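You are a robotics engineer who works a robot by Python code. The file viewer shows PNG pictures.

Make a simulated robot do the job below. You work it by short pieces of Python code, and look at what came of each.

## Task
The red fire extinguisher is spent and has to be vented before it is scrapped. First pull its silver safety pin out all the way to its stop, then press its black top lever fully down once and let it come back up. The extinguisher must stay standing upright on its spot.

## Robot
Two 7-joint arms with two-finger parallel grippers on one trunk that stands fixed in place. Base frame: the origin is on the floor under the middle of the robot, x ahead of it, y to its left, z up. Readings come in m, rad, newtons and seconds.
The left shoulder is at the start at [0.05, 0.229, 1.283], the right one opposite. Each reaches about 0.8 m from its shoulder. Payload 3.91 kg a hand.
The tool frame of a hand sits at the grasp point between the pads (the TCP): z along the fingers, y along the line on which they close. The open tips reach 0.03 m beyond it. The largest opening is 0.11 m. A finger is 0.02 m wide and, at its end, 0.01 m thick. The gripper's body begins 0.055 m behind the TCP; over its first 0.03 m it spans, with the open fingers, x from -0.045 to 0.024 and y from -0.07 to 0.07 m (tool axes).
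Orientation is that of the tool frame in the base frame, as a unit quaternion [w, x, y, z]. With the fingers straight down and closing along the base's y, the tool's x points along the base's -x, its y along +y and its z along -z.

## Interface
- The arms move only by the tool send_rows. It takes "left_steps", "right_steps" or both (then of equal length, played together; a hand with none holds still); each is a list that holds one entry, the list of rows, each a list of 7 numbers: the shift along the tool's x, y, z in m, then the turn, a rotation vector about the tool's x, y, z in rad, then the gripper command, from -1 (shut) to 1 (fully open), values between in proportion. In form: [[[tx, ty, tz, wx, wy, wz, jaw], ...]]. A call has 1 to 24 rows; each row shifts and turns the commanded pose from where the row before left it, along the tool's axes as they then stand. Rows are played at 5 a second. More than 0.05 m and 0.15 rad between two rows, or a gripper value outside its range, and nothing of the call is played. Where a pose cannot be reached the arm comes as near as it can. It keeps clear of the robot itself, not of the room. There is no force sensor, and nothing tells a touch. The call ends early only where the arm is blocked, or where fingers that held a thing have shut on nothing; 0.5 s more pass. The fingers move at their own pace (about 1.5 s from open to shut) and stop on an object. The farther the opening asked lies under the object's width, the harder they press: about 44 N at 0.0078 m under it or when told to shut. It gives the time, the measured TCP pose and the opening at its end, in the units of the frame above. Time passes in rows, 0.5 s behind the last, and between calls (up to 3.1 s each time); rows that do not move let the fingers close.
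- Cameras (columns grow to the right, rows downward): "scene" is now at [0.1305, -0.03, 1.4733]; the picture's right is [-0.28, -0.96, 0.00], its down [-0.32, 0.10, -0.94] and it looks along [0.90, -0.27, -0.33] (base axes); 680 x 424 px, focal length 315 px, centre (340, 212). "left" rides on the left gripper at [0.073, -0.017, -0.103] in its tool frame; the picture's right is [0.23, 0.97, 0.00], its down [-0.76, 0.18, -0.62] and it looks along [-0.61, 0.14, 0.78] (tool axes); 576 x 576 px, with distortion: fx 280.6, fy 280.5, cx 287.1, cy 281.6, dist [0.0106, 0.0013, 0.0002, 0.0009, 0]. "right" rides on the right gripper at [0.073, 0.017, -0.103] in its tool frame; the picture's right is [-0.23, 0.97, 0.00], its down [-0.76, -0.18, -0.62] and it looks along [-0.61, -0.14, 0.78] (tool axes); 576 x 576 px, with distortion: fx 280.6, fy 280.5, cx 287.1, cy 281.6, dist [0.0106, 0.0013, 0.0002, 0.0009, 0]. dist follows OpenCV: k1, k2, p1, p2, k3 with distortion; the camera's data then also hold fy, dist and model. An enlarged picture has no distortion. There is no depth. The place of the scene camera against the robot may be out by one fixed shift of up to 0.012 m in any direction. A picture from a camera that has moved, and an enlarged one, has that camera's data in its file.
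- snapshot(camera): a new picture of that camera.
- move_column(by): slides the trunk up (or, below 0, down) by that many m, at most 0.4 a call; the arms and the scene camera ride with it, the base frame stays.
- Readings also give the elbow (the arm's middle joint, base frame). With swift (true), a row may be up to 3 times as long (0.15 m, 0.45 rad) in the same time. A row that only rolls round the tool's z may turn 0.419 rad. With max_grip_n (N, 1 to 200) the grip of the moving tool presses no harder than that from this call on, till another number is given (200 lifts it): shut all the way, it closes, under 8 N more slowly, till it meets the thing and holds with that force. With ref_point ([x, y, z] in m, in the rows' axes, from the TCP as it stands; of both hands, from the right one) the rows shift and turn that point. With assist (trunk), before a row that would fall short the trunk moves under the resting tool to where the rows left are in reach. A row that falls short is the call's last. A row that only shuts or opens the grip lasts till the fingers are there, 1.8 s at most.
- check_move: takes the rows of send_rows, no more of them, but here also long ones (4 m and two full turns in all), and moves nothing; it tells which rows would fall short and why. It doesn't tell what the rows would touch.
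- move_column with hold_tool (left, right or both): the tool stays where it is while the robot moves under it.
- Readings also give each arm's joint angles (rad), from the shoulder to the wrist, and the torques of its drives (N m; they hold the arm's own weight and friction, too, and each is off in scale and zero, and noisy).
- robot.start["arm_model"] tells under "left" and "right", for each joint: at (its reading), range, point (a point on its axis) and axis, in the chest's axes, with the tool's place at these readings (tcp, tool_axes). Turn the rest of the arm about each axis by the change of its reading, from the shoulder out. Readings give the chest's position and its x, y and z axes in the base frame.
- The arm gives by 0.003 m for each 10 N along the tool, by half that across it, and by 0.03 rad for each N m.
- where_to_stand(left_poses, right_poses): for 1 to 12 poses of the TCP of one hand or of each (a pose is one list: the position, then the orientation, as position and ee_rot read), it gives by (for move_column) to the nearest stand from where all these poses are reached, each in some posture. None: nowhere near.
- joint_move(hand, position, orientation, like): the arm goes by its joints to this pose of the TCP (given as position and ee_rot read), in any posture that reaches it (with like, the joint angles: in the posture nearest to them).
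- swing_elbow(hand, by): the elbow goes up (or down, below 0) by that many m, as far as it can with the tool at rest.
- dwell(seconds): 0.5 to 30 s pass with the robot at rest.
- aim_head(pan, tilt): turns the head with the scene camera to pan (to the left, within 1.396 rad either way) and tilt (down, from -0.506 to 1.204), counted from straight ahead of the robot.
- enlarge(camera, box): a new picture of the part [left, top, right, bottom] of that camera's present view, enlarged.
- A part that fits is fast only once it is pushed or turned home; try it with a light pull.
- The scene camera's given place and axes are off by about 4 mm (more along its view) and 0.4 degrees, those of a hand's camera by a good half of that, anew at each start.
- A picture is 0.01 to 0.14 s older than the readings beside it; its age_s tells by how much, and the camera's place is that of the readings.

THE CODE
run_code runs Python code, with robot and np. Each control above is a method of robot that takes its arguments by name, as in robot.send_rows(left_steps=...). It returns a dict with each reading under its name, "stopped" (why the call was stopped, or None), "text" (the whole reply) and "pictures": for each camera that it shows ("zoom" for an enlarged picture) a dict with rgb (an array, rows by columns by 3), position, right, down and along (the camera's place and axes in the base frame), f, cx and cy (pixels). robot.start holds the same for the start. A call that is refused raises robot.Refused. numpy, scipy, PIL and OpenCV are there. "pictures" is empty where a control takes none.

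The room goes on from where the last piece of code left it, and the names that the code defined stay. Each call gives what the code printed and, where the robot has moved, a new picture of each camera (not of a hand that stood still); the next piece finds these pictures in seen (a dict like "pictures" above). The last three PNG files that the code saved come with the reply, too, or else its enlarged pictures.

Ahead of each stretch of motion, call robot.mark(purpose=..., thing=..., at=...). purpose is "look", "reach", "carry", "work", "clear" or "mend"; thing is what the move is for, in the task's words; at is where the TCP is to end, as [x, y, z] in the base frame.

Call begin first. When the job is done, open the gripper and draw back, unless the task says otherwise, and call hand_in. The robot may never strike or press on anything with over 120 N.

Request:
begin()

```text
The code runs in /workdir/runs/start0.
t: 0.0
left_position: [0.2881, -0.0158, 1.5042]
left_ee_rot: [0.0, 0.002, 1.0, 0.001]
left_finger_gap: 0.11
left_joint angles: [2.609, 0.089, -1.56, 1.15, -0.593, 2.011, -1.838]
left_joint torques: [9.38, 3.79, 3.1, -4.55, 0.07, -0.15, -0.01]
left_elbow: [0.2075, 0.2377, 1.5501]
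right_position: [0.2496, -0.2486, 1.5037]
right_ee_rot: [0.001, 0.0, 1.0, 0.002]
right_finger_gap: 0.1098
right_joint angles: [0.148, 2.56, 0.635, 1.585, -0.398, 2.011, -2.55]
right_joint torques: [4.33, 4.58, 2.13, -3.58, -0.04, 0.01, 0.01]
right_elbow: [0.028, -0.388, 1.5473]
trunk travel left (down, up): [-0.503, 0.0]
chest position: [-0.0001, -0.0, 1.281]
chest axes: [[1.0, 0.0002, 0.0], [-0.0002, 1.0, 0.0], [0.0, 0.0, 1.0]]
head pan, tilt: [-0.288, 0.34]
at 0 s; pictures: scene, right, left
```

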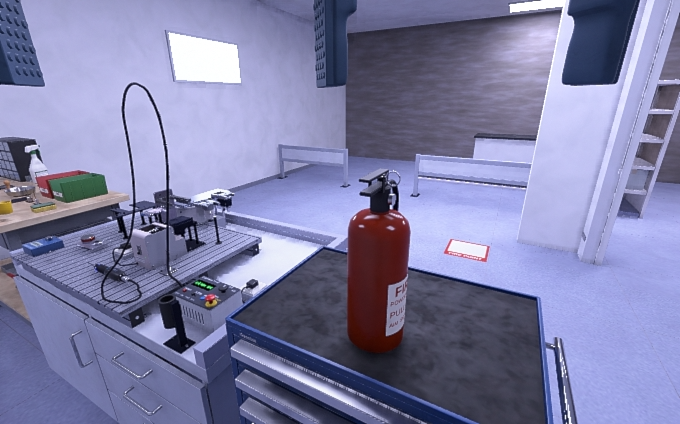

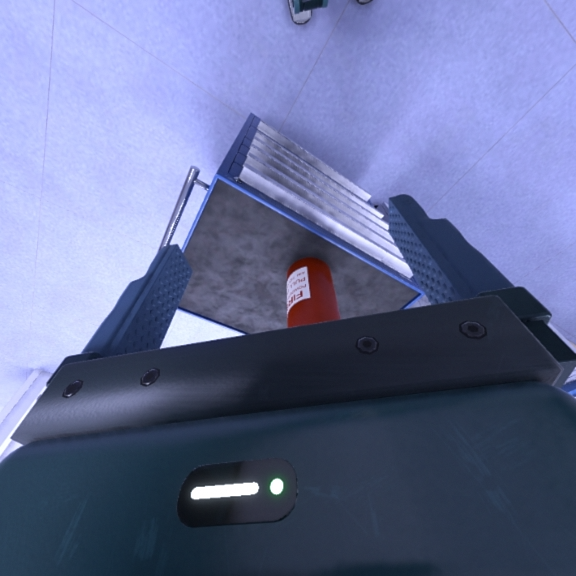

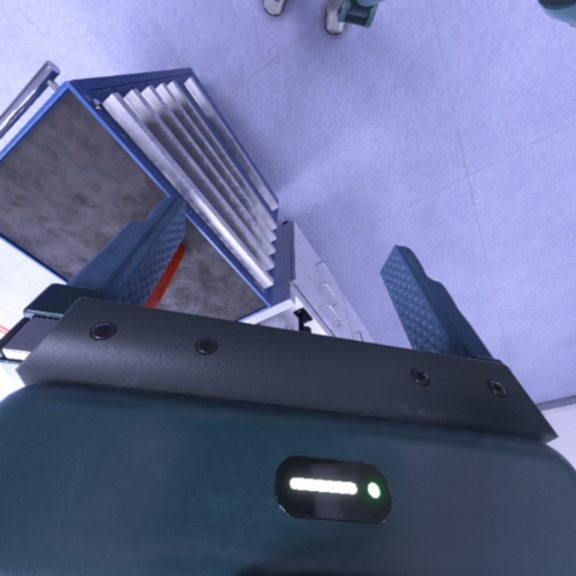

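```python
from PIL import Image
print(robot.start.keys())
print(robot.start['arm_model'])
for k,v in robot.start['pictures'].items():
    print(k,{a:b for a,b in v.items() if a!='rgb'})
z1=robot.enlarge(camera='scene',box=[345,160,425,225])
Image.fromarray(z1['pictures']['zoom']['rgb']).save('z1.png')
z2=robot.enlarge(camera='scene',box=[280,160,490,370])
Image.fromarray(z2['pictures']['zoom']['rgb']).save('z2.png')
for z in (z1,z2): print({a:b for a,b in z['pictures']['zoom'].items() if a!='rgb'}, z['pictures']['zoom']['rgb'].shape)
```

```text
dict_keys(['stopped', 'text', 't', 'left_position', 'left_ee_rot', 'left_finger_gap', 'left_joint angles', 'left_joint torques', 'left_elbow', 'right_position', 'right_ee_rot', 'right_finger_gap', 'right_joint angles', 'right_joint torques', 'right_elbow', 'trunk travel left (down, up)', 'chest position', 'chest axes', 'head pan, tilt', 'pictures', 'arm_model'])
{'left': {'at': [2.60997, 0.08884, -1.56015, 1.14982, -0.59376, 2.00992, -1.83783], 'range': [[-1.15192, 2.96706], [-0.40143, 2.56563], [-2.56563, 2.56563], [0.03491, 2.51327], [-2.86234, 2.86234], [-2.00713, 2.00713], [-3.00197, 3.00197]], 'point': [[0.05, 0.1646, 0.0], [0.05, 0.229, 0.0], [0.097, 0.2373, 0.0798], [0.2072, 0.2366, 0.2678], [0.2391, 0.1626, 0.3237], [0.2879, -0.0155, 0.4105], [0.2879, -0.0155, 0.3555]], 'axis': [[0.0, -1.0, 0.0], [-0.862, 0.0, 0.5069], [-0.5049, -0.0888, -0.8586], [0.8624, -0.0106, -0.5061], [-0.2391, 0.8728, -0.4256], [0.9644, 0.2643, 0.0002], [-0.0004, 0.0004, 1.0]], 'slides': [False, False, False, False, False, False, False], 'tcp': [0.2879, -0.0155, 0.2205], 'tool_axes': [[-1.0, -0.0004, -0.0004], [-0.0004, 1.0, -0.0004], [0.0004, -0.0004, -1.0]]}, 'right': {'at': [0.14853, 2.56005, 0.63495, 1.58528, -0.39741, 2.00992, -2.55045], 'range':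 [[-1.15192, 2.96706], [-0.40143, 2.56563], [-2.56563, 2.56563], [0.03491, 2.51327], [-2.86234, 2.86234], [-2.00713, 2.00713], [-3.00197, 3.00197]], 'point': [[0.05, -0.1646, 0.0], [0.05, -0.229, 0.0], [0.0385, -0.2801, 0.0769], [0.0266, -0.3894, 0.265], [0.0963, -0.3519, 0.3229], [0.2493, -0.2492, 0.4105], [0.2495, -0.249, 0.3555]], 'axis': [[0.0, -1.0, 0.0], [-0.989, 0.0, -0.148], [-0.1237, -0.5494, 0.8264], [-0.6521, 0.6727, 0.3496], [0.7497, 0.5035, 0.4295], [-0.5575, 0.8302, 0.0], [0.0039, 0.0027, -1.0]], 'slides': [False, False, False, False, False, False, False], 'tcp': [0.25, -0.2487, 0.2205], 'tool_axes': [[-1.0, -0.0002, -0.0039], [-0.0002, 1.0, 0.0027], [0.0039, 0.0027, -1.0]]}}
scene {'position': array([ 0.1305, -0.03  ,  1.4733]), 'right': array([-0.2842, -0.9588,  0.    ]), 'down': array([-0.3208,  0.0951, -0.9424]), 'along': array([ 0.9035, -0.2678, -0.3346]), 'f': 314.6, 'cx': 340.0, 'cy': 212.0, 'age_s': 0.037}
right {'position': array([ 0.1764, -0.232 ,  1.6072]), 'right': array([0.2282, 0.9736, 0.0029]), 'down': array([ 0.7594, -0.1799,  0.6252]), 'along': array([ 0.6092, -0.1405, -0.7804]), 'f': 280.6, 'cx': 287.1, 'cy': 281.6, 'fy': 280.5, 'dist': array([0.0106, 0.0013, 0.0002, 0.0009, 0.    ]), 'model': 'radial', 'age_s': 0.036}
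left {'position': array([ 0.2147, -0.0322,  1.6058]), 'right': array([-2.283e-01,  9.736e-01,  2.000e-04]), 'down': array([0.7618, 0.1785, 0.6228]), 'along': array([ 0.6063,  0.1423, -0.7824]), 'f': 280.6, 'cx': 287.1, 'cy': 281.6, 'fy': 280.5, 'dist': array([0.0106, 0.0013, 0.0002, 0.0009, 0.    ]), 'model': 'radial', 'age_s': 0.037}
{'position': array([ 0.1305, -0.03  ,  1.4733]), 'right': array([-0.2842, -0.9588,  0.    ]), 'down': array([-0.3208,  0.0951, -0.9424]), 'along': array([ 0.9035, -0.2678, -0.3346]), 'f': 2052.3, 'cx': 46.5, 'cy': 339.2, 'age_s': 0.037} (424, 680, 3)
{'position': array([ 0.1305, -0.03  ,  1.4733]), 'right': array([-0.2842, -0.9588,  0.    ]), 'down': array([-0.3208,  0.0951, -0.9424]), 'along': array([ 0.9035, -0.2678, -0.3346]), 'f': 635.3, 'cx': 249.1, 'cy': 105.0, 'age_s': 0.037} (424, 680, 3)
at 0 s; pictures: z1.png, z2.png
```

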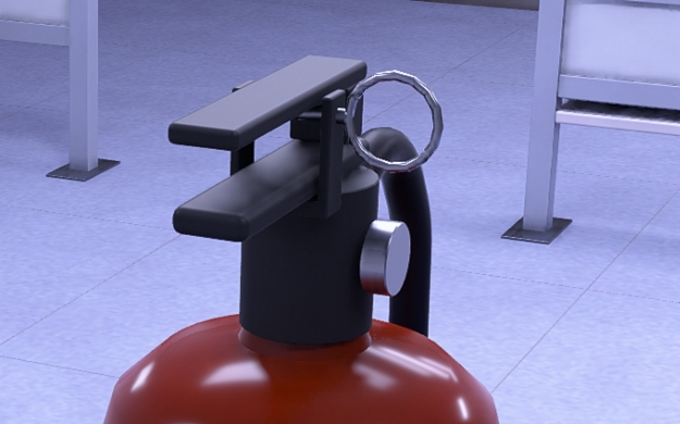

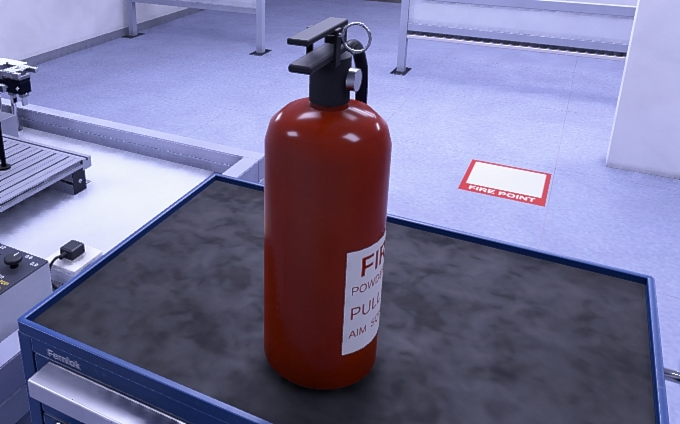

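```python
import cv2
from scipy.spatial.transform import Rotation as R
def ray(p,u,v):
    if 'dist' in p and p.get('dist') is not None:
        K=np.array([[p['f'],0,p['cx']],[0,p.get('fy',p['f']),p['cy']],[0,0,1]])
        x,y=cv2.undistortPoints(np.array([[[u,v]]],float),K,np.array(p['dist']))[0,0]
    else:
        x=(u-p['cx'])/p['f'];y=(v-p['cy'])/p['f']
    d=np.array(p['along'])+x*np.array(p['right'])+y*np.array(p['down'])
    return np.array(p['position']),d/np.linalg.norm(d)
def tri(*rs):
    A=np.zeros((3,3));b=np.zeros(3)
    for o,d in rs:
        M=np.eye(3)-np.outer(d,d);A+=M;b+=M@o
    x=np.linalg.solve(A,b)
    return x,[float(np.linalg.norm(np.cross(x-o,d))) for o,d in rs]
def onz(r,z):
    o,d=r;return o+d*(z-o[2])/d[2]
def proj(p,X):
    X=np.atleast_2d(X)-np.array(p['position'])
    x=X@np.array(p['right']);y=X@np.array(p['down']);z=X@np.array(p['along'])
    x=x/z;y=y/z
    if p.get('dist') is not None:
        k1,k2,p1,p2,k3=p['dist'];r2=x*x+y*y;s=1+k1*r2+k2*r2*r2
        x,y=x*s+2*p1*x*y+p2*(r2+2*x*x),y*s+p1*(r2+2*y*y)+2*p2*x*y
    return np.c_[p['cx']+p['f']*x,p['cy']+p.get('fy',p['f'])*y]
def zoom(cam,box,name):
    p=robot.enlarge(camera=cam,box=box)['pictures']['zoom']
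    Image.fromarray(p['rgb']).save(name);return p
S0=robot.start['pictures']
Z1=z1['pictures']['zoom'];Z2=z2['pictures']['zoom']
ZR=zoom('right',[160,110,440,390],'a.png')
ZL=zoom('left',[0,40,320,360],'b.png')
ZS=zoom('scene',[210,210,570,424],'c.png')
print(ZR['rgb'].shape)
```

```text
(576, 576, 3)
at 0 s; pictures: a.png, b.png, c.png
```

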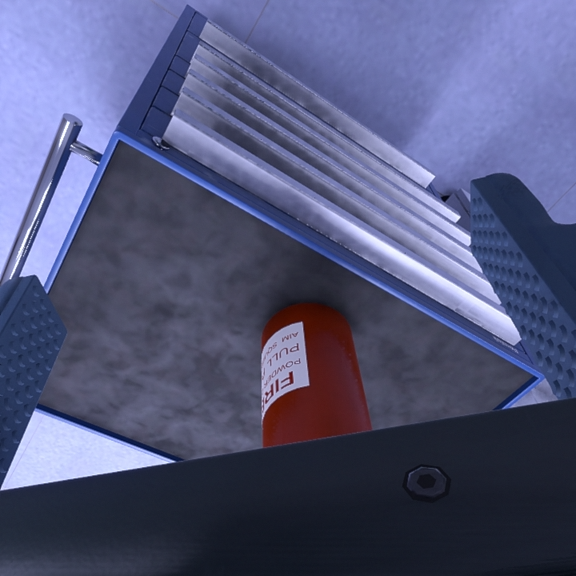

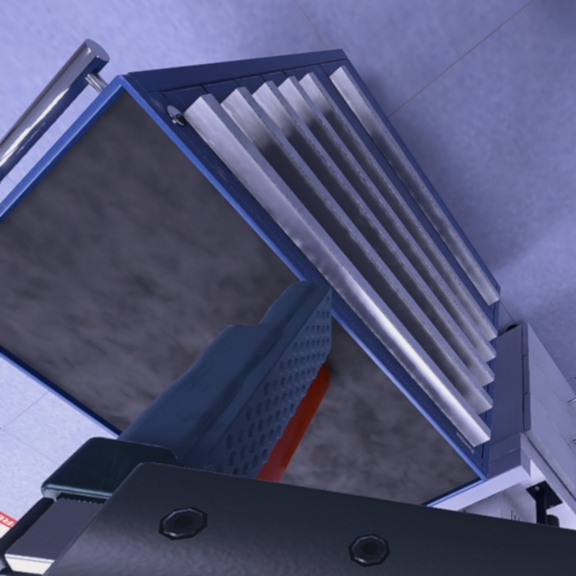

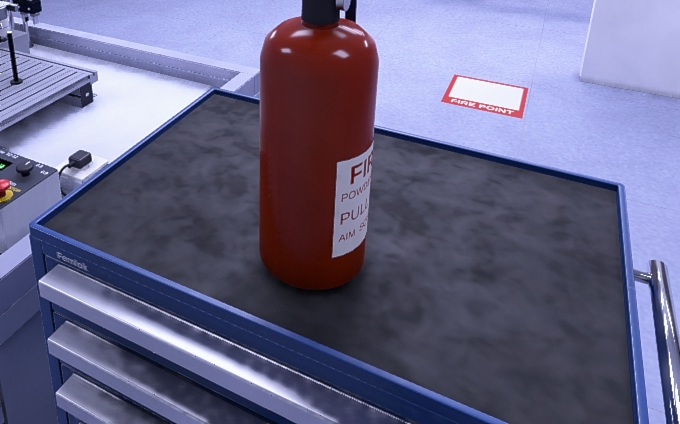

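```python
np.set_printoptions(precision=4,suppress=True)
print('NR',tri(ray(ZR,115,132),ray(ZL,120,75)))
print('NL',tri(ray(ZR,543,377),ray(ZL,486,478),ray(ZS,30,225)))
print('label bl',tri(ray(ZR,302,321),ray(Z2,342,355)))
print('label tl',tri(ray(ZR,309,385),ray(Z2,347,253)))
for z in (0.95,0.97,0.99):
    print(z,[onz(ray(ZS,*q),z) for q in [(30,225),(215,89),(624,185)]])
# bottle silhouettes
for nm,p,pts in [('scene',Z2,[(265,150),(391,150),(264,330),(380,330)]),('right',ZR,[(262,340),(352,335),(263,440),(371,428)])]:
    for q in pts:
        o,d=ray(p,*q);print(nm,q,o[:2],np.degrees(np.arctan2(d[1],d[0])))
```

```text
NR (array([ 0.3518, -0.4458,  0.9237]), [8.578457621133931e-05, 8.57845762113878e-05])
NL (array([0.8314, 0.0557, 0.9552]), [0.00604597969358217, 0.004507691413884326, 0.0065958923762353015])
label bl (array([ 0.6114, -0.2763,  1.0068]), [0.004665537443030369, 0.004665537443030333])
label tl (array([ 0.612 , -0.2754,  1.1287]), [0.0047470509728494625, 0.004747050972849721])
0.95 [array([0.849 , 0.0598, 0.95  ]), array([ 1.1845, -0.2783,  0.95  ]), array([ 0.6936, -0.7854,  0.95  ])]
0.97 [array([0.8215, 0.0564, 0.97  ]), array([ 1.1442, -0.2688,  0.97  ]), array([ 0.6721, -0.7565,  0.97  ])]
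0.99 [array([0.7941, 0.053 , 0.99  ]), array([ 1.104 , -0.2593,  0.99  ]), array([ 0.6505, -0.7277,  0.99  ])]
scene (265, 150) [ 0.1305 -0.03  ] -18.070535133083037
scene (391, 150) [ 0.1305 -0.03  ] -30.175986095449762
scene (264, 330) [ 0.1305 -0.03  ] -18.140364968656538
scene (380, 330) [ 0.1305 -0.03  ] -30.551746864828456
right (262, 340) [ 0.1764 -0.232 ] -12.961198012849572
right (352, 335) [ 0.1764 -0.232 ] 1.523684638179835
right (263, 440) [ 0.1764 -0.232 ] -12.894451595971422
right (371, 428) [ 0.1764 -0.232 ] 1.4938934088415452
at 0 s; pictures: none, as the robot has not moved
```

```python
def crop(p,box,s,name,grid=20,gamma=0.6):
    l,t,r,b=box
    im=p['rgb'][t:b,l:r]
    im=(255*(im/255.)**gamma).astype(np.uint8)
    im=cv2.resize(im,None,fx=s,fy=s,interpolation=cv2.INTER_CUBIC)
    if grid:
        for u in range((l//grid+1)*grid,r,grid):
            x=int((u-l)*s);cv2.line(im,(x,0),(x,8),(255,255,0),1);cv2.putText(im,str(u),(x-12,20),0,0.35,(255,255,0),1)
            for v in range((t//grid+1)*grid,b,grid):
                cv2.circle(im,(x,int((v-t)*s)),1,(255,255,0),-1)
        for v in range((t//grid+1)*grid,b,grid):
            y=int((v-t)*s);cv2.putText(im,str(v),(2,y+4),0,0.35,(255,255,0),1)
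    Image.fromarray(im).save(name)
crop(Z1,[150,40,460,370],3,'a.png')
C=np.array([0.695,-0.284])
def atd(r,D):
    o,d=r;return o+d*D/np.linalg.norm(d[:2])
for nm,q in dict(neckbot=(305,322),necktop=(312,178),ring=(394,121),levtop=(338,58)).items():
    print(nm,atd(ray(Z1,*q),0.62))
```

```text
neckbot [ 0.6965 -0.2832  1.2609]
necktop [ 0.6964 -0.2833  1.308 ]
ring [ 0.6862 -0.305   1.3269]
levtop [ 0.6938 -0.289   1.3457]
at 0 s; pictures: a.png
```

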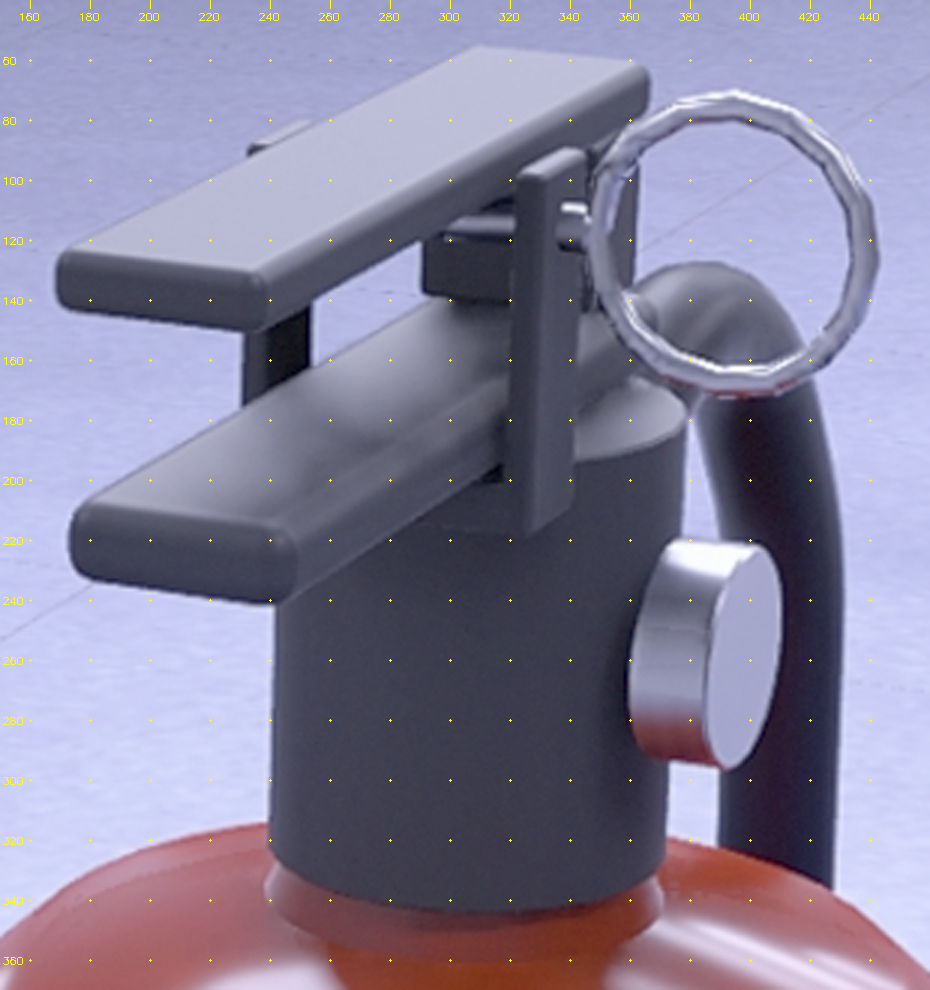

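```python
def az(a,b):d=b-a;return np.degrees(np.arctan2(d[1],d[0])),np.linalg.norm(d)
for nm,z,a,b in [('handle left edge',1.312,(180,208),(298,140)),('handle right bottom',1.305,(247,239),(316,195)),('handle end',1.305,(178,232),(243,241)),
   ('lever left',1.34,(173,123),(308,56)),('lever right',1.34,(236,129),(362,61)),('lever end',1.336,(172,143),(237,150)),('lever far',1.34,(308,55),(362,60))]:
    A=onz(ray(Z1,*a),z);B=onz(ray(Z1,*b),z);print(nm,A,B,az(A,B))
# vertical plane through axis
def onplane(r,p0,n):
    o,d=r;return o+d*((p0-o)@n)/(d@n)
for yaw in (-42,-45,-48):
    a=np.radians(yaw);f=np.array([np.cos(a),np.sin(a),0]);s=np.array([np.sin(a),-np.cos(a),0]);C3=np.array([0.696,-0.2835,0])
    print(yaw)
    def loc(X):return np.array([(X-C3)@f,(X-C3)@s,X[2]])
    for nm,q in dict(handle_end=(209,224),lever_end=(203,137),lever_far=(335,57)).items():
        X=onplane(ray(Z1,*q),C3,s);print(nm,X,loc(X))
    print('gauge',loc(onplane(ray(Z1,398,259),C3,f)))
    for d in (-0.02,-0.03,-0.04):
        print(d,[loc(onplane(ray(Z1,*q),C3+d*f,f)) for q in [(243,84),(334,93),(345,115),(394,121),(443,126),(394,70),(394,172)]])
```

```text
handle left edge [ 0.6629 -0.2277  1.312 ] [ 0.7275 -0.2917  1.312 ] (np.float64(-44.76336763028059), np.float64(0.0909614685332636))
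handle right bottom [ 0.6503 -0.2435  1.305 ] [ 0.6878 -0.2811  1.305 ] (np.float64(-45.084309136972664), np.float64(0.05304908151797324))
handle end [ 0.6625 -0.2271  1.305 ] [ 0.6488 -0.2417  1.305 ] (np.float64(-133.06789173831504), np.float64(0.019981342670908373))
lever left [ 0.6515 -0.2208  1.34  ] [ 0.7245 -0.2927  1.34  ] (np.float64(-44.534294823298666), np.float64(0.10241434396662294))
lever right [ 0.6401 -0.235   1.34  ] [ 0.7126 -0.3059  1.34  ] (np.float64(-44.351629754581296), np.float64(0.10142808349143405))
lever end [ 0.6453 -0.2184  1.336 ] [ 0.633  -0.2326  1.336 ] (np.float64(-130.82944179104314), np.float64(0.01877519686925653))
lever far [ 0.726  -0.2933  1.34  ] [ 0.714  -0.3065  1.34  ] (np.float64(-132.1423248083875), np.float64(0.017822344367745595))
-42
handle_end [ 0.6297 -0.2238  1.3169] [-0.0892 -0.      1.3169]
lever_end [ 0.6251 -0.2197  1.3424] [-0.0954 -0.      1.3424]
lever_far [ 0.7084 -0.2946  1.3428] [0.0166 0.     1.3428]
gauge [-0.      0.0283  1.2857]
-0.02 [array([-0.02  , -0.0166,  1.34  ]), array([-0.02  ,  0.0117,  1.34  ]), array([-0.02  ,  0.0154,  1.3338]), array([-0.02  ,  0.0302,  1.3335]), array([-0.02  ,  0.0447,  1.3335]), array([-0.02  ,  0.0293,  1.3485]), array([-0.02  ,  0.0311,  1.3183])]
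-0.03 [array([-0.03  , -0.013 ,  1.3423]), array([-0.03  ,  0.0148,  1.3423]), array([-0.03  ,  0.0184,  1.3362]), array([-0.03 ,  0.033,  1.336]), array([-0.03  ,  0.0472,  1.336 ]), array([-0.03  ,  0.0321,  1.3507]), array([-0.03  ,  0.0339,  1.3211])]
-0.04 [array([-0.04  , -0.0094,  1.3447]), array([-0.04  ,  0.018 ,  1.3447]), array([-0.04  ,  0.0215,  1.3387]), array([-0.04  ,  0.0358,  1.3384]), array([-0.04  ,  0.0498,  1.3384]), array([-0.04  ,  0.0349,  1.3528]), array([-0.04  ,  0.0366,  1.3238])]
-45
handle_end [ 0.6405 -0.228   1.3135] [-0.0784  0.      1.3135]
lever_end [ 0.6366 -0.2241  1.3394] [-0.0841 -0.      1.3394]
lever_far [ 0.7061 -0.2936  1.3433] [ 0.0143 -0.      1.3433]
gauge [-0.      0.0288  1.2861]
-0.02 [array([-0.02  , -0.0159,  1.3398]), array([-0.02  ,  0.013 ,  1.3402]), array([-0.02  ,  0.0167,  1.334 ]), array([-0.02  ,  0.0317,  1.3339]), array([-0.02  ,  0.0464,  1.3341]), array([-0.02  ,  0.0308,  1.3488]), array([-0.02  ,  0.0326,  1.3188])]
-0.03 [array([-0.03  , -0.0117,  1.3422]), array([-0.03  ,  0.0167,  1.3425]), array([-0.03  ,  0.0203,  1.3365]), array([-0.03  ,  0.0351,  1.3364]), array([-0.03  ,  0.0495,  1.3366]), array([-0.03  ,  0.0342,  1.351 ]), array([-0.03  ,  0.036 ,  1.3216])]
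-0.04 [array([-0.04  , -0.0075,  1.3446]), array([-0.04  ,  0.0204,  1.3449]), array([-0.04 ,  0.024,  1.339]), array([-0.04  ,  0.0385,  1.3389]), array([-0.04  ,  0.0526,  1.3391]), array([-0.04  ,  0.0376,  1.3533]), array([-0.04  ,  0.0394,  1.3243])]
-48
handle_end [ 0.649  -0.2313  1.3108] [-0.0702  0.      1.3108]
lever_end [ 0.6456 -0.2275  1.337 ] [-0.0753  0.      1.337 ]
lever_far [ 0.7044 -0.2928  1.3437] [ 0.0125 -0.      1.3437]
gauge [-0.      0.0293  1.2866]
-0.02 [array([-0.02  , -0.0153,  1.3396]), array([-0.02  ,  0.0143,  1.3403]), array([-0.02  ,  0.0181,  1.3342]), array([-0.02  ,  0.0334,  1.3343]), array([-0.02  ,  0.0483,  1.3348]), array([-0.02  ,  0.0325,  1.3492]), array([-0.02  ,  0.0343,  1.3193])]
-0.03 [array([-0.03  , -0.0104,  1.342 ]), array([-0.03  ,  0.0186,  1.3428]), array([-0.03  ,  0.0223,  1.3368]), array([-0.03  ,  0.0374,  1.3369]), array([-0.03  ,  0.052 ,  1.3373]), array([-0.03  ,  0.0365,  1.3515]), array([-0.03  ,  0.0383,  1.3221])]
-0.04 [array([-0.04  , -0.0055,  1.3445]), array([-0.04  ,  0.0229,  1.3452]), array([-0.04  ,  0.0266,  1.3393]), array([-0.04  ,  0.0413,  1.3394]), array([-0.04  ,  0.0557,  1.3398]), array([-0.04  ,  0.0405,  1.3537]), array([-0.04  ,  0.0422,  1.3249])]
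at 0 s; pictures: none, as the robot has not moved
```

```python
from scipy.optimize import least_squares
AM=robot.start['arm_model'];CH=np.array([0,0,1.281])
def fk(h,q,full=False):
    m=AM[h];Rm=np.eye(3);t=np.zeros(3);pts=[];axs=[]
    for i in range(7):
        a=np.array(m['axis'][i]);a=a/np.linalg.norm(a);p=np.array(m['point'][i])
        pts.append(Rm@p+t+CH);axs.append(Rm@a)
        Ri=R.from_rotvec(a*(q[i]-m['at'][i])).as_matrix()
        t=t+Rm@(p-Ri@p);Rm=Rm@Ri
    P=Rm@np.array(m['tcp'])+t+CH;O=Rm@np.array(m['tool_axes']).T
    return (P,O,np.array(pts),np.array(axs)) if full else (P,O)
def ik(h,P,O,q0,w=0.003):
    rg=np.array(AM[h]['range'])
    q0=np.clip(q0,rg[:,0]+1e-3,rg[:,1]-1e-3)
    def res(q):
        p,o=fk(h,q);return np.r_[(p-P)*5,R.from_matrix(o@O.T).as_rotvec(),w*(q-q0)]
    r=least_squares(res,q0,bounds=(rg[:,0],rg[:,1]));return r.x,np.linalg.norm(r.fun[:6])
def quat(O):
    x,y,z,w=R.from_matrix(O).as_quat();return [float(w),float(x),float(y),float(z)]
def mat(q):return R.from_quat([q[1],q[2],q[3],q[0]]).as_matrix()
def frame(z,x):
    z=np.array(z,float);z/=np.linalg.norm(z);x=np.array(x,float);x=x-z*(x@z);x/=np.linalg.norm(x);return np.c_[x,np.cross(z,x),z]
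a=np.radians(-45);f=np.array([np.cos(a),np.sin(a),0]);s=np.array([np.sin(a),-np.cos(a),0]);up=np.array([0,0,1.])
def W(a,b,z):return C3+a*f+b*s+z*up
qL=np.array(robot.start['left_joint angles']);qR=np.array(robot.start['right_joint angles'])
print(fk('left',np.zeros(7)),fk('right',np.zeros(7)))
rng=np.random.default_rng(0)
for h,q0,P,zd in (('left',qL,W(-0.062,0,1.31),f),('right',qR,W(-0.023,0.05,1.335),-s)):
  for sg in (1,-1):
    O=frame(zd,sg*up)
    print(h,sg,robot.where_to_stand(**{h+'_poses':[list(map(float,P))+quat(O)]})['text'])
    for k in range(5):
        q,e=ik(h,P,O,q0+(rng.normal(size=7)*0.8 if k else 0));print('  ',q,round(e,4),fk(h,q,True)[2][3])
```

```text
(array([0.05  , 0.2292, 0.481 ]), array([[-1.    ,  0.0001,  0.0001],
       [ 0.0001,  1.    , -0.0001],
       [-0.0001, -0.0001, -1.    ]])) (array([ 0.0499, -0.229 ,  0.481 ]), array([[-1.    , -0.0001, -0.    ],
       [-0.0001,  1.    ,  0.0001],
       [ 0.    ,  0.0001, -1.    ]]))
left 1 by: 0.0
   [ 1.7032 -0.2229 -1.7182  0.8171  0.0563 -0.2438 -1.4072] 0.0 [0.3457 0.1412 1.3174]
   [ 1.2442 -0.4012 -0.6621  0.8173 -2.7105  0.4132  0.114 ] 0.0001 [0.3208 0.0967 1.206 ]
   [ 1.7624 -0.2351 -1.8437  0.8172 -0.0507 -0.2436 -1.1547] 0.0 [0.3425 0.138  1.3323]
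   [ 1.6683 -0.2191 -1.6454  0.8171  0.1167 -0.2469 -1.5519] 0.0 [0.347  0.1422 1.3086]
   [ 2.4084 -0.4014 -2.5656  1.2312 -2.8623  0.3627 -3.002 ] 0.6614 [0.2506 0.0978 1.4786]
left -1 by: 0.0
   [ 1.5111 -0.2332 -1.3152  0.8176 -2.808   0.2848 -2.1518] 0.0001 [0.3469 0.1386 1.2684]
   [ 1.5598 -0.2234 -1.4182  0.8176 -2.8623  0.2697 -1.9774] 0.0001 [0.3479 0.1411 1.2808]
   [ 1.5602 -0.2234 -1.4189  0.8175 -2.8623  0.2696 -1.9766] 0.0002 [0.3479 0.1411 1.2809]
   [ 1.5602 -0.2234 -1.4189  0.8175 -2.8623  0.2696 -1.9766] 0.0002 [0.3479 0.1411 1.2809]
   [ 1.5602 -0.2234 -1.4189  0.8175 -2.8623  0.2696 -1.9767] 0.0002 [0.3479 0.1411 1.2809]
right 1 by: 0.0
   [-0.8718  2.2568  0.582   1.3125  0.85    0.6827 -1.9773] 0.0 [ 0.2175 -0.4619  1.4   ]
   [-0.9341  2.2064  0.7155  1.3124  0.7072  0.6368 -1.9014] 0.0001 [ 0.2154 -0.4707  1.3846]
   [-0.7419  2.5157  0.1209  1.3125  1.3395  0.9361 -2.1569] 0.0 [ 0.2353 -0.4087  1.4539]
   [-0.8094  2.3322  0.4206  1.3125  1.0226  0.7541 -2.0572] 0.0 [ 0.2217 -0.4478  1.4194]
   [-0.382   2.5656  0.2761  1.7556 -2.8623  0.2137 -3.002 ] 1.3122 [ 0.1658 -0.3933  1.5178]
right -1 by: 0.0
   [-0.7666  2.4169  0.2711  1.3132 -1.9597 -0.8367 -2.1162] 0.0001 [ 0.2273 -0.4305  1.4374]
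   [-0.8401  2.2901  0.5061  1.3132 -2.2101 -0.7135 -2.017 ] 0.0001 [ 0.2192 -0.4558  1.4092]
   [ 2.1664  0.961  -2.3456  1.3131 -2.5195 -0.6139 -1.853 ] 0.0001 [ 0.2145 -0.475   1.3756]
   [-0.8454  2.284   0.5194  1.3132 -2.2243 -0.7078 -2.0103] 0.0001 [ 0.2189 -0.457   1.4076]
   [-0.7916  2.3615  0.3658  1.3131 -2.0602 -0.7823 -2.0809] 0.0 [ 0.2235 -0.442   1.4261]
at 0 s; pictures: scene
```

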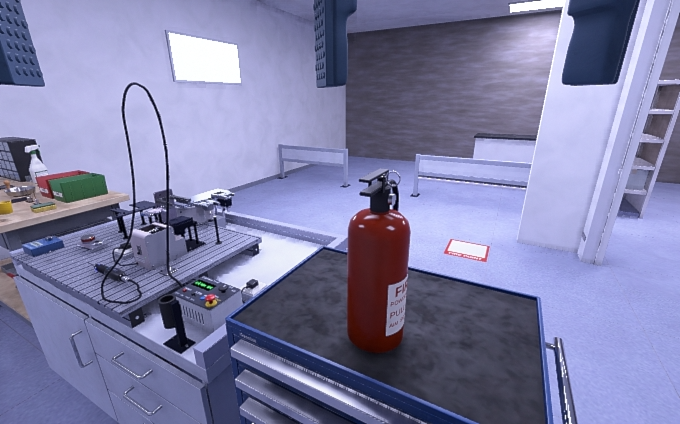

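```python
last=robot.start
def pose(h,r=None):
    r=r or last;return np.array(r[h+'_position']),mat(r[h+'_ee_rot'])
def jaw(g):return float(np.clip(g/0.11*2-1,-1,1))
def rows_from(P0,O0,poses):
    out=[]
    for P,O,j in poses:
        out.append([*map(float,O0.T@(P-P0)),*map(float,R.from_matrix(O0.T@O).as_rotvec()),float(j)]);P0,O0=P,O
    return out
def ease(n,k=0.25):
    t=(np.arange(n)+0.5)/n;v=np.minimum(1,np.minimum(t,1-t)/k);return np.cumsum(v)/v.sum()
def line(P0,O0,P1,O1,j0,j1,n,k=0.25):
    rv=R.from_matrix(O0.T@O1).as_rotvec()
    return [(P0+(P1-P0)*u,O0@R.from_rotvec(rv*u).as_matrix(),j0+(j1-j0)*u) for u in ease(n,k)]
def OLf(p=4):p=np.radians(p);return frame(f*np.cos(p)+up*np.sin(p),up)
def ORf(p=40):p=np.radians(p);return frame(-s*np.cos(p)-up*np.sin(p),up)
OL=OLf();OR=ORf()
PLpre=W(-0.155,0,1.305);PRpre=W(-0.023,0.033,1.335)-OR[:,2]*0.095
pl=line(*pose('left'),PLpre,OL,1,jaw(0.06),22,0.2);pr=line(*pose('right'),PRpre,OR,1,jaw(0.05),22,0.2)
rl=rows_from(*pose('left'),pl);rr=rows_from(*pose('right'),pr)
print(np.linalg.norm(np.array(rl)[:,3:6],axis=1).max(),np.linalg.norm(np.array(rr)[:,3:6],axis=1).max())
for h,q,pp in (('left',qL,pl),('right',qR,pr)):
    for P,O,j in pp:
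        q,e=ik(h,P,O,q);print(h,q,round(e,3),fk(h,q,True)[2][3])
print(robot.check_move(left_steps=[rl],right_steps=[rr])['text'])
```

```text
0.1484154870921656 0.13789111571358761
left [ 2.6113  0.0846 -1.5693  1.1345 -0.5863  2.0071 -1.8414] 0.0 [0.207  0.2353 1.5489]
left [ 2.5961  0.0947 -1.5763  1.1411 -0.5773  1.9718 -1.8131] 0.0 [0.2112 0.2384 1.5464]
left [ 2.5706  0.1126 -1.5873  1.1544 -0.5641  1.9108 -1.767 ] 0.0 [0.2179 0.244  1.5419]
left [ 2.5352  0.1396 -1.6018  1.1776 -0.5487  1.8206 -1.7051] 0.0 [0.227  0.2523 1.5352]
left [ 2.4915  0.1758 -1.6194  1.2137 -0.5338  1.6998 -1.6313] 0.0 [0.2376 0.2636 1.5262]
left [ 2.4485  0.2131 -1.6367  1.256  -0.5234  1.571  -1.5613] 0.0 [0.2473 0.2751 1.5165]
left [ 2.4063  0.2501 -1.6545  1.3028 -0.5171  1.4347 -1.4943] 0.0 [0.256  0.2864 1.5063]
left [ 2.3651  0.285  -1.6734  1.3523 -0.5142  1.2914 -1.4296] 0.0 [0.2638 0.2971 1.4958]
left [ 2.3249  0.3162 -1.6941  1.4026 -0.5142  1.1413 -1.3664] 0.0 [0.2709 0.3065 1.4852]
left [ 2.2862  0.3418 -1.7176  1.4519 -0.5163  0.9849 -1.3042] 0.0 [0.2773 0.3143 1.4747]
left [ 2.2495  0.3601 -1.7448  1.498  -0.5194  0.8225 -1.2422] 0.0 [0.2834 0.3198 1.4648]
left [ 2.2158  0.3692 -1.777   1.5389 -0.5214  0.6543 -1.1803] 0.0 [0.2891 0.3226 1.4558]
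left [ 2.186   0.3669 -1.8153  1.5726 -0.519   0.4808 -1.119 ] 0.0 [0.2948 0.3221 1.4481]
left [ 2.1605  0.3516 -1.8599  1.5969 -0.5067  0.3032 -1.061 ] 0.0 [0.3005 0.3177 1.4418]
left [ 2.1371  0.3224 -1.907   1.6097 -0.4781  0.1244 -1.0109] 0.0 [0.3067 0.3093 1.4364]
left [ 2.1092  0.2812 -1.9479  1.6088 -0.432  -0.0498 -0.9734] 0.0 [0.3139 0.2971 1.43  ]
left [ 2.0701  0.2315 -1.9734  1.5923 -0.3758 -0.2137 -0.9473] 0.0 [0.3223 0.2822 1.4206]
left [ 2.0176  0.1761 -1.9807  1.5582 -0.3202 -0.3639 -0.927 ] 0.0 [0.3316 0.2652 1.4071]
left [ 1.9683  0.1283 -1.9757  1.5174 -0.2813 -0.4728 -0.9104] 0.0 [0.3387 0.2504 1.3937]
left [ 1.9302  0.0917 -1.9677  1.4802 -0.2571 -0.5445 -0.8973] 0.0 [0.3433 0.239  1.3829]
left [ 1.9065  0.0687 -1.9615  1.4545 -0.244  -0.585  -0.8886] 0.0 [0.3457 0.2318 1.3761]
left [ 1.8985  0.0608 -1.9593  1.4453 -0.2398 -0.5981 -0.8856] 0.0 [0.3464 0.2294 1.3738]
right [ 0.1479  2.5656  0.6228  1.5753 -0.39    2.0071 -2.5475] 0.004 [ 0.0268 -0.3881  1.5468]
right [ 0.1301  2.5638  0.6123  1.5619 -0.3864  2.0003 -2.5175] 0.0 [ 0.0317 -0.3887  1.5468]
right [ 0.1091  2.5646  0.583   1.5438 -0.3751  1.979  -2.4752] 0.0 [ 0.0376 -0.3889  1.547 ]
right [ 0.078   2.5643  0.5457  1.5169 -0.3582  1.9494 -2.415 ] 0.0 [ 0.0463 -0.3895  1.5469]
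right [ 0.0367  2.5613  0.5056  1.4809 -0.3358  1.912  -2.3371] 0.0 [ 0.0578 -0.3909  1.546 ]
right [-0.005   2.558   0.4685  1.4433 -0.3102  1.8733 -2.2598] 0.0 [ 0.0691 -0.3923  1.5446]
right [-0.0468  2.5545  0.4343  1.4049 -0.2815  1.833  -2.1827] 0.0 [ 0.0804 -0.3937  1.5426]
right [-0.0885  2.551   0.4028  1.3663 -0.2502  1.7909 -2.1058] 0.0 [ 0.0914 -0.3951  1.5402]
right [-0.1292  2.5489  0.3717  1.3282 -0.2149  1.7463 -2.03  ] 0.0 [ 0.1021 -0.3962  1.5376]
right [-0.1699  2.5465  0.3438  1.2913 -0.1781  1.6996 -1.9532] 0.0 [ 0.1126 -0.3972  1.5346]
right [-0.2102  2.5442  0.3188  1.2559 -0.1401  1.6504 -1.8754] 0.0 [ 0.1228 -0.3982  1.5312]
right [-0.25    2.5423  0.2965  1.2224 -0.1013  1.5985 -1.7963] 0.0 [ 0.1327 -0.399   1.5275]
right [-0.2893  2.5413  0.2765  1.191  -0.0621  1.5437 -1.716 ] 0.0 [ 0.1423 -0.3996  1.5236]
right [-0.3281  2.5414  0.2585  1.1616 -0.0228  1.4861 -1.6343] 0.0 [ 0.1516 -0.3999  1.5197]
right [-0.3666  2.5433  0.2423  1.134   0.0165  1.4257 -1.5513] 0.0 [ 0.1609 -0.3997  1.5157]
right [-0.4049  2.5473  0.2274  1.1077  0.0557  1.3629 -1.4665] 0.0 [ 0.1701 -0.3988  1.5117]
right [-0.4435  2.554   0.2136  1.0819  0.0947  1.2983 -1.3799] 0.0 [ 0.1793 -0.3973  1.5078]
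right [-0.4828  2.5639  0.2006  1.0557  0.1333  1.2327 -1.2908] 0.0 [ 0.1889 -0.395   1.5038]
right [-0.5171  2.5656  0.2075  1.0335  0.1443  1.1791 -1.208 ] 0.0 [ 0.1966 -0.3944  1.4993]
right [-0.5429  2.5656  0.2185  1.0165  0.1442  1.1405 -1.1439] 0.0 [ 0.2022 -0.3942  1.4955]
right [-0.559   2.5656  0.2269  1.0056  0.1416  1.1175 -1.1039] 0.0 [ 0.2057 -0.3941  1.4932]
right [-0.5644  2.5656  0.2298  1.0019  0.1405  1.1099 -1.0903] 0.0 [ 0.2068 -0.394   1.4924]
every row is in reach
at 0 s; pictures: scene
```

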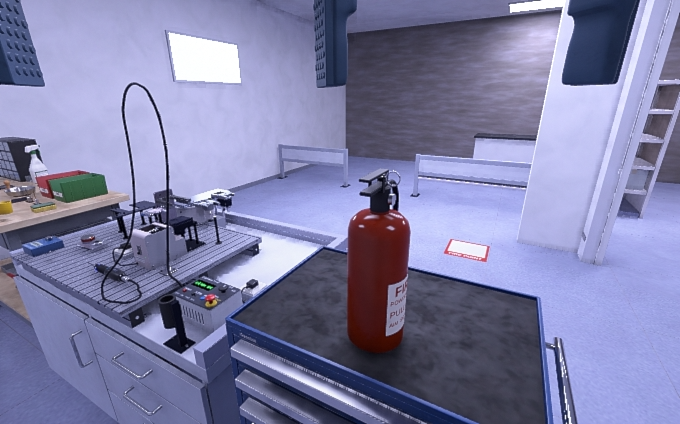

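```python
def handpts(P,O,sy):
    L=[[0,y,0.03] for y in (-0.06,0.06)]+[[x,y,z] for x in (-0.045,0.024) for y in (-0.07,0.07) for z in (-0.055,-0.12)]+[[0.085,sy*0.017,-0.103],[0,0,-0.19]]
    return P+np.array(L)@O.T
ds=[];dh=[]
for (a1,b1,_),(a2,b2,_) in zip(pl,pr):
    A=handpts(a1,b1,-1);B=handpts(a2,b2,1);ds.append(np.linalg.norm(A[:,None]-B[None],axis=2).min());dh.append(min(A[:,0].min(),B[:,0].min()))
print(np.array(ds),np.array(dh))
if min(ds)>0.07:
    robot.mark(purpose='reach',thing='fire extinguisher handle (left hand) and safety pin (right hand)',at=[float(v) for v in PLpre])
    last=robot.send_rows(left_steps=[rl],right_steps=[rr]);print(last['text']);print(PLpre,PRpre,quat(OL),quat(OR))
```

```text
[0.099  0.1002 0.1006 0.1029 0.1005 0.0985 0.0989 0.1016 0.1064 0.1133
 0.1218 0.1319 0.143  0.1508 0.1335 0.1183 0.1054 0.0954 0.0894 0.0863
 0.0849 0.0845] [0.1672 0.1757 0.1899 0.2102 0.2361 0.2623 0.2887 0.3029 0.3167 0.3303
 0.3444 0.359  0.3742 0.3864 0.3956 0.4053 0.4159 0.4274 0.4373 0.4448
 0.4495 0.4511]
t: 4.9
left_position: [0.5858, -0.1742, 1.304]
left_ee_rot: [0.28, 0.63, -0.259, 0.676]
left_finger_gap: 0.0612
left_joint angles: [1.934, 0.044, -2.012, 1.449, -0.257, -0.62, -0.808]
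left_joint torques: [16.28, 2.63, 5.8, -3.0, -0.4, -0.75, -0.04]
left_elbow: [0.3423, 0.2243, 1.3885]
right_position: [0.6068, -0.3439, 1.3949]
right_ee_rot: [-0.16, 0.837, 0.349, 0.391]
right_finger_gap: 0.0521
right_joint angles: [-0.639, 2.428, 0.55, 1.0, -0.211, 1.115, -0.929]
right_joint torques: [17.49, 7.15, 4.43, -2.92, 0.38, -0.7, 0.04]
right_elbow: [0.2062, -0.4265, 1.4659]
left joints allow a turn about the tool's z of: [2.967, -4.014]
right joints allow a turn about the tool's z of: [4.014, -2.269]
trunk travel left (down, up): [-0.503, 0.0]
chest position: [-0.0001, -0.0001, 1.2806]
chest axes: [[1.0, 0.0, 0.0], [0.0, 1.0, 0.0001], [0.0, -0.0001, 1.0]]
head pan, tilt: [-0.288, 0.34]
[ 0.5864 -0.1739  1.305 ] [ 0.6049 -0.342   1.3961] [0.27987694480853786, 0.6300843260680054, -0.26098947329607924, 0.6756827159523183] [-0.16172900698309878, 0.8373192145987589, 0.34682897472239405, 0.39044836208773]
at 5 s; pictures: scene, right, left
```

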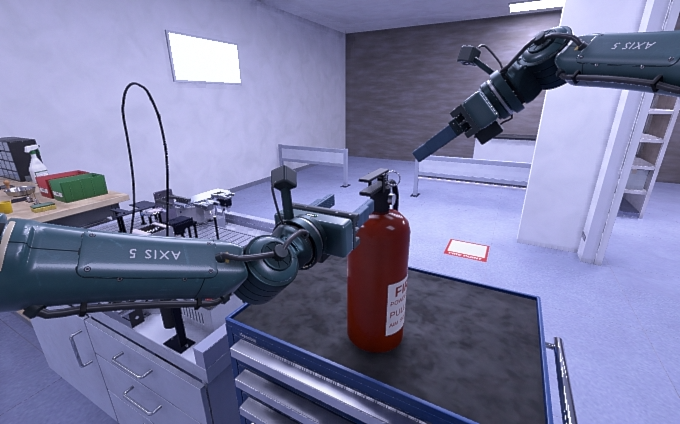

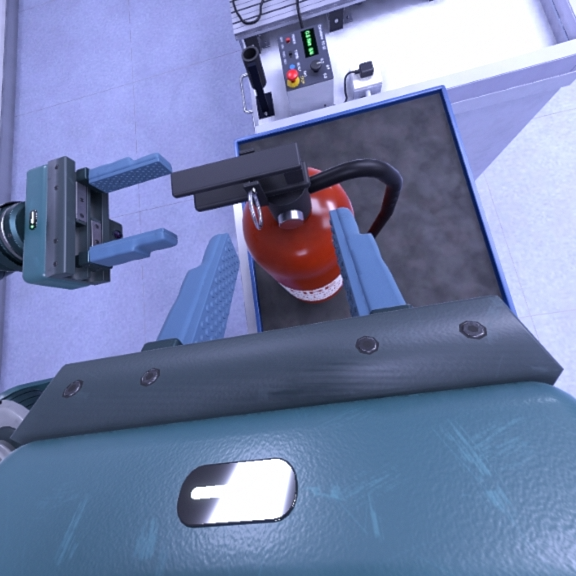

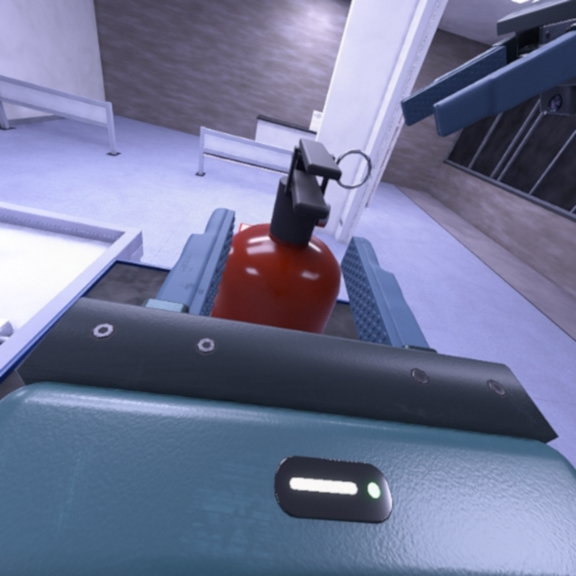

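```python
S1=dict(seen)
R1=zoom('right',[160,110,330,280],'a.png')
L1=zoom('left',[265,125,385,245],'b.png')
E1=zoom('scene',[320,130,470,240],'c.png')
crop(R1,[20,90,576,420],2,'a.png');crop(L1,[60,50,540,480],2,'b.png')
```

```text
at 5 s; pictures: c.png, a.png, b.png
```

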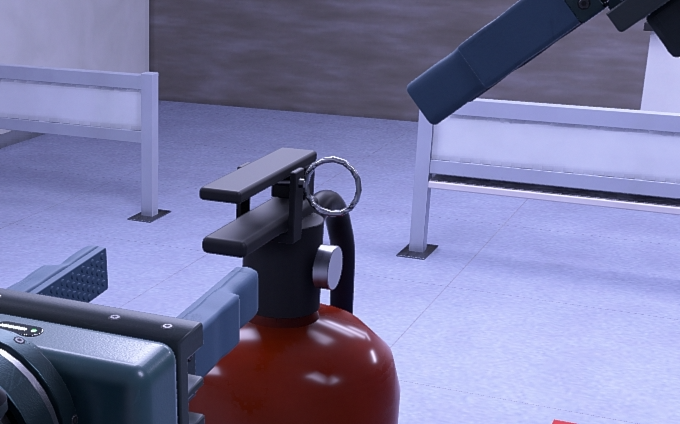

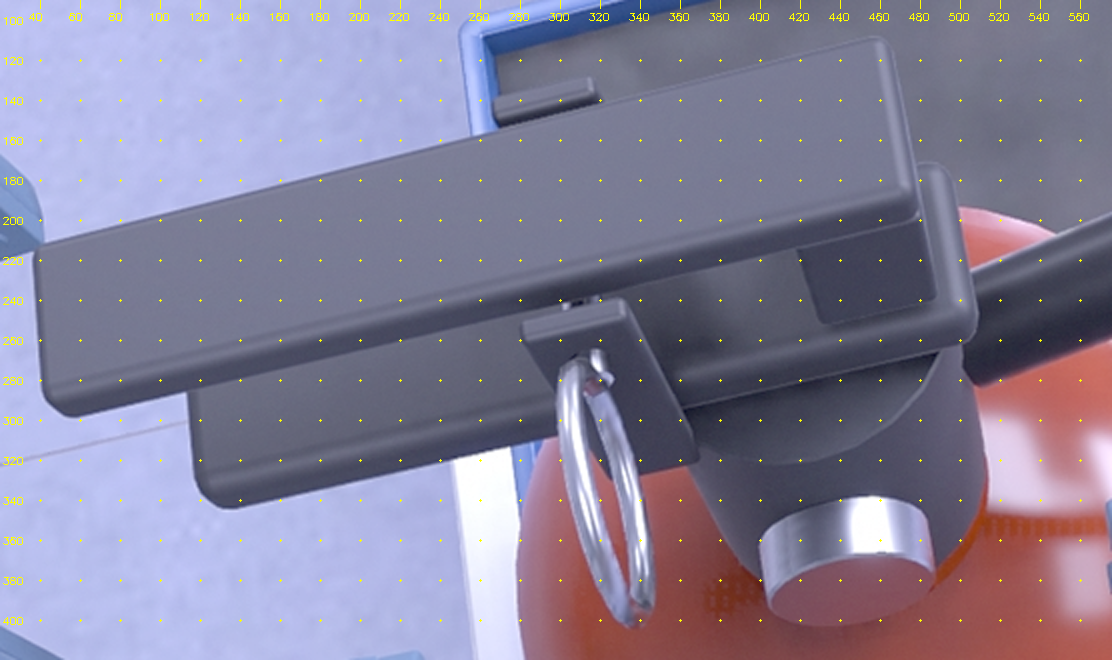

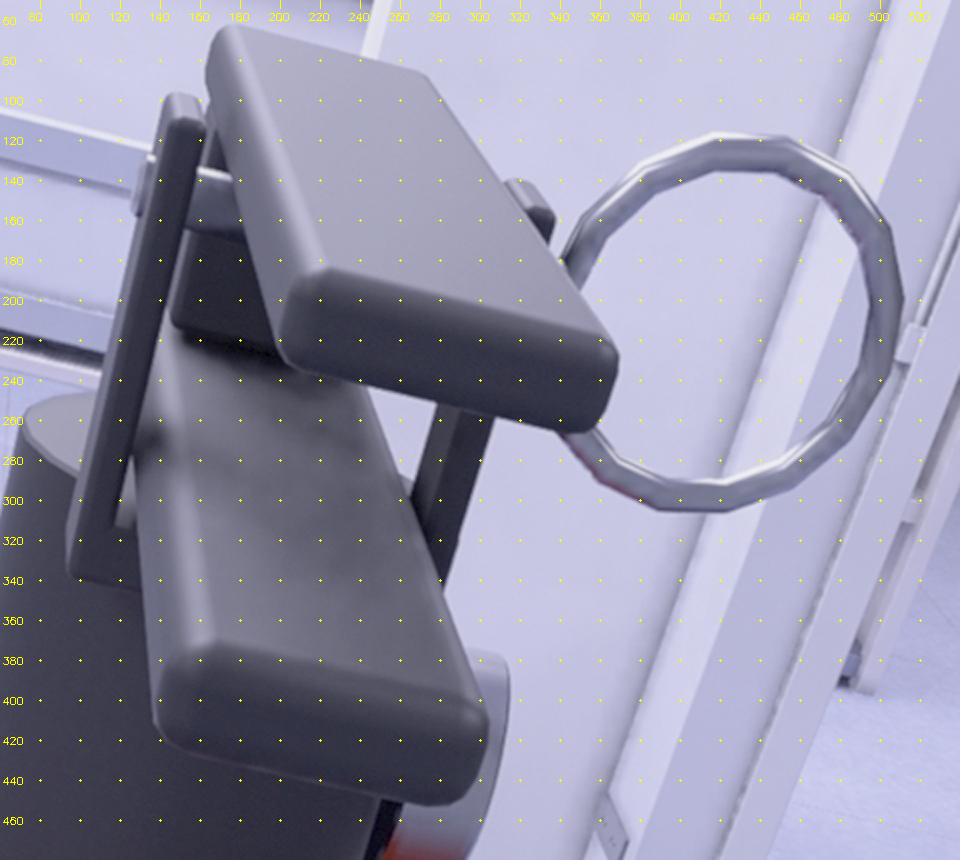

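```python
def loc(X):return np.array([(X-C3)@f,(X-C3)@s,X[2]])
F={'ring':dict(R=(323,336),L=(420,210),S=(394,121)),
 'lever near left top':dict(R=(39,215),L=(218,186),S=(173,125)),
 'lever near right top':dict(R=(44,284),L=(366,222),S=(236,131)),
 'lever far left':dict(R=(462,110),L=(172,64),S=(309,56)),
 'lever far right':dict(R=(473,182),L=(272,88),S=(363,62)),
 'post left top':dict(R=(292,134),L=(151,103),S=(243,85)),
 'post right top':dict(R=(307,248),L=(324,147),S=(334,93)),
 'handle near right top':dict(R=(121,329),L=(299,405),S=(244,217))}
for k,v in F.items():
    x,e=tri(ray(R1,*v['R']),ray(L1,*v['L']));x2,e2=tri(ray(R1,*v['R']),ray(L1,*v['L']),ray(Z1,*v['S']))
    print(k,loc(x),np.round(e,4),loc(x2),np.round(e2,4))
def tips(h,r=None):
    r=r or last;P,O=pose(h,r);g=r[h+'_finger_gap']/2
    return P+np.array([[x,sg*(g+t),0.03] for sg in (-1,1) for x in (-0.01,0.01) for t in (0,0.01)])@O.T
def overlay(p,X,name,sc=1.5):
    im=cv2.resize(p['rgb'],None,fx=sc,fy=sc,interpolation=cv2.INTER_CUBIC)
    for u,v in proj(p,X):
        if abs(u)<5e3 and abs(v)<5e3: cv2.circle(im,(int(u*sc),int(v*sc)),3,(255,255,0),-1)
    Image.fromarray(im).save(name)
T=np.r_[tips('left'),tips('right')]
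overlay(zoom('right',[120,90,380,350],'a.png'),T,'a.png')
overlay(zoom('left',[190,40,470,320],'b.png'),T,'b.png')
overlay(E1,T,'c.png')
```

```text
ring [-0.0472  0.0434  1.3353] [0.0015 0.0015] [-0.0473  0.0428  1.3376] [0.0009 0.0035 0.0036]
lever near left top [-0.1058  0.0042  1.3426] [0.0017 0.0017] [-0.106   0.0034  1.3444] [0.001  0.0035 0.0037]
lever near right top [-0.1059  0.0213  1.3426] [0.0018 0.0018] [-0.1058  0.0207  1.3447] [0.0011 0.0036 0.0037]
lever far left [-0.0097  0.0043  1.3424] [0.0019 0.0019] [-0.0102  0.0034  1.3447] [0.0008 0.0041 0.0043]
lever far right [-0.0101  0.0217  1.3427] [0.0021 0.0021] [-0.0107  0.0207  1.3449] [0.001  0.0042 0.0041]
post left top [-0.0466 -0.0007  1.3411] [0.0021 0.0021] [-0.0471 -0.0018  1.3429] [0.001  0.0041 0.004 ]
post right top [-0.0468  0.0261  1.3407] [0.0018 0.0018] [-0.047   0.0253  1.3431] [0.001  0.004  0.0041]
handle near right top [-0.1003  0.0218  1.3188] [0.0017 0.0017] [-0.1004  0.0212  1.3209] [0.0012 0.0034 0.0033]
at 5 s; pictures: a.png, b.png, c.png
```

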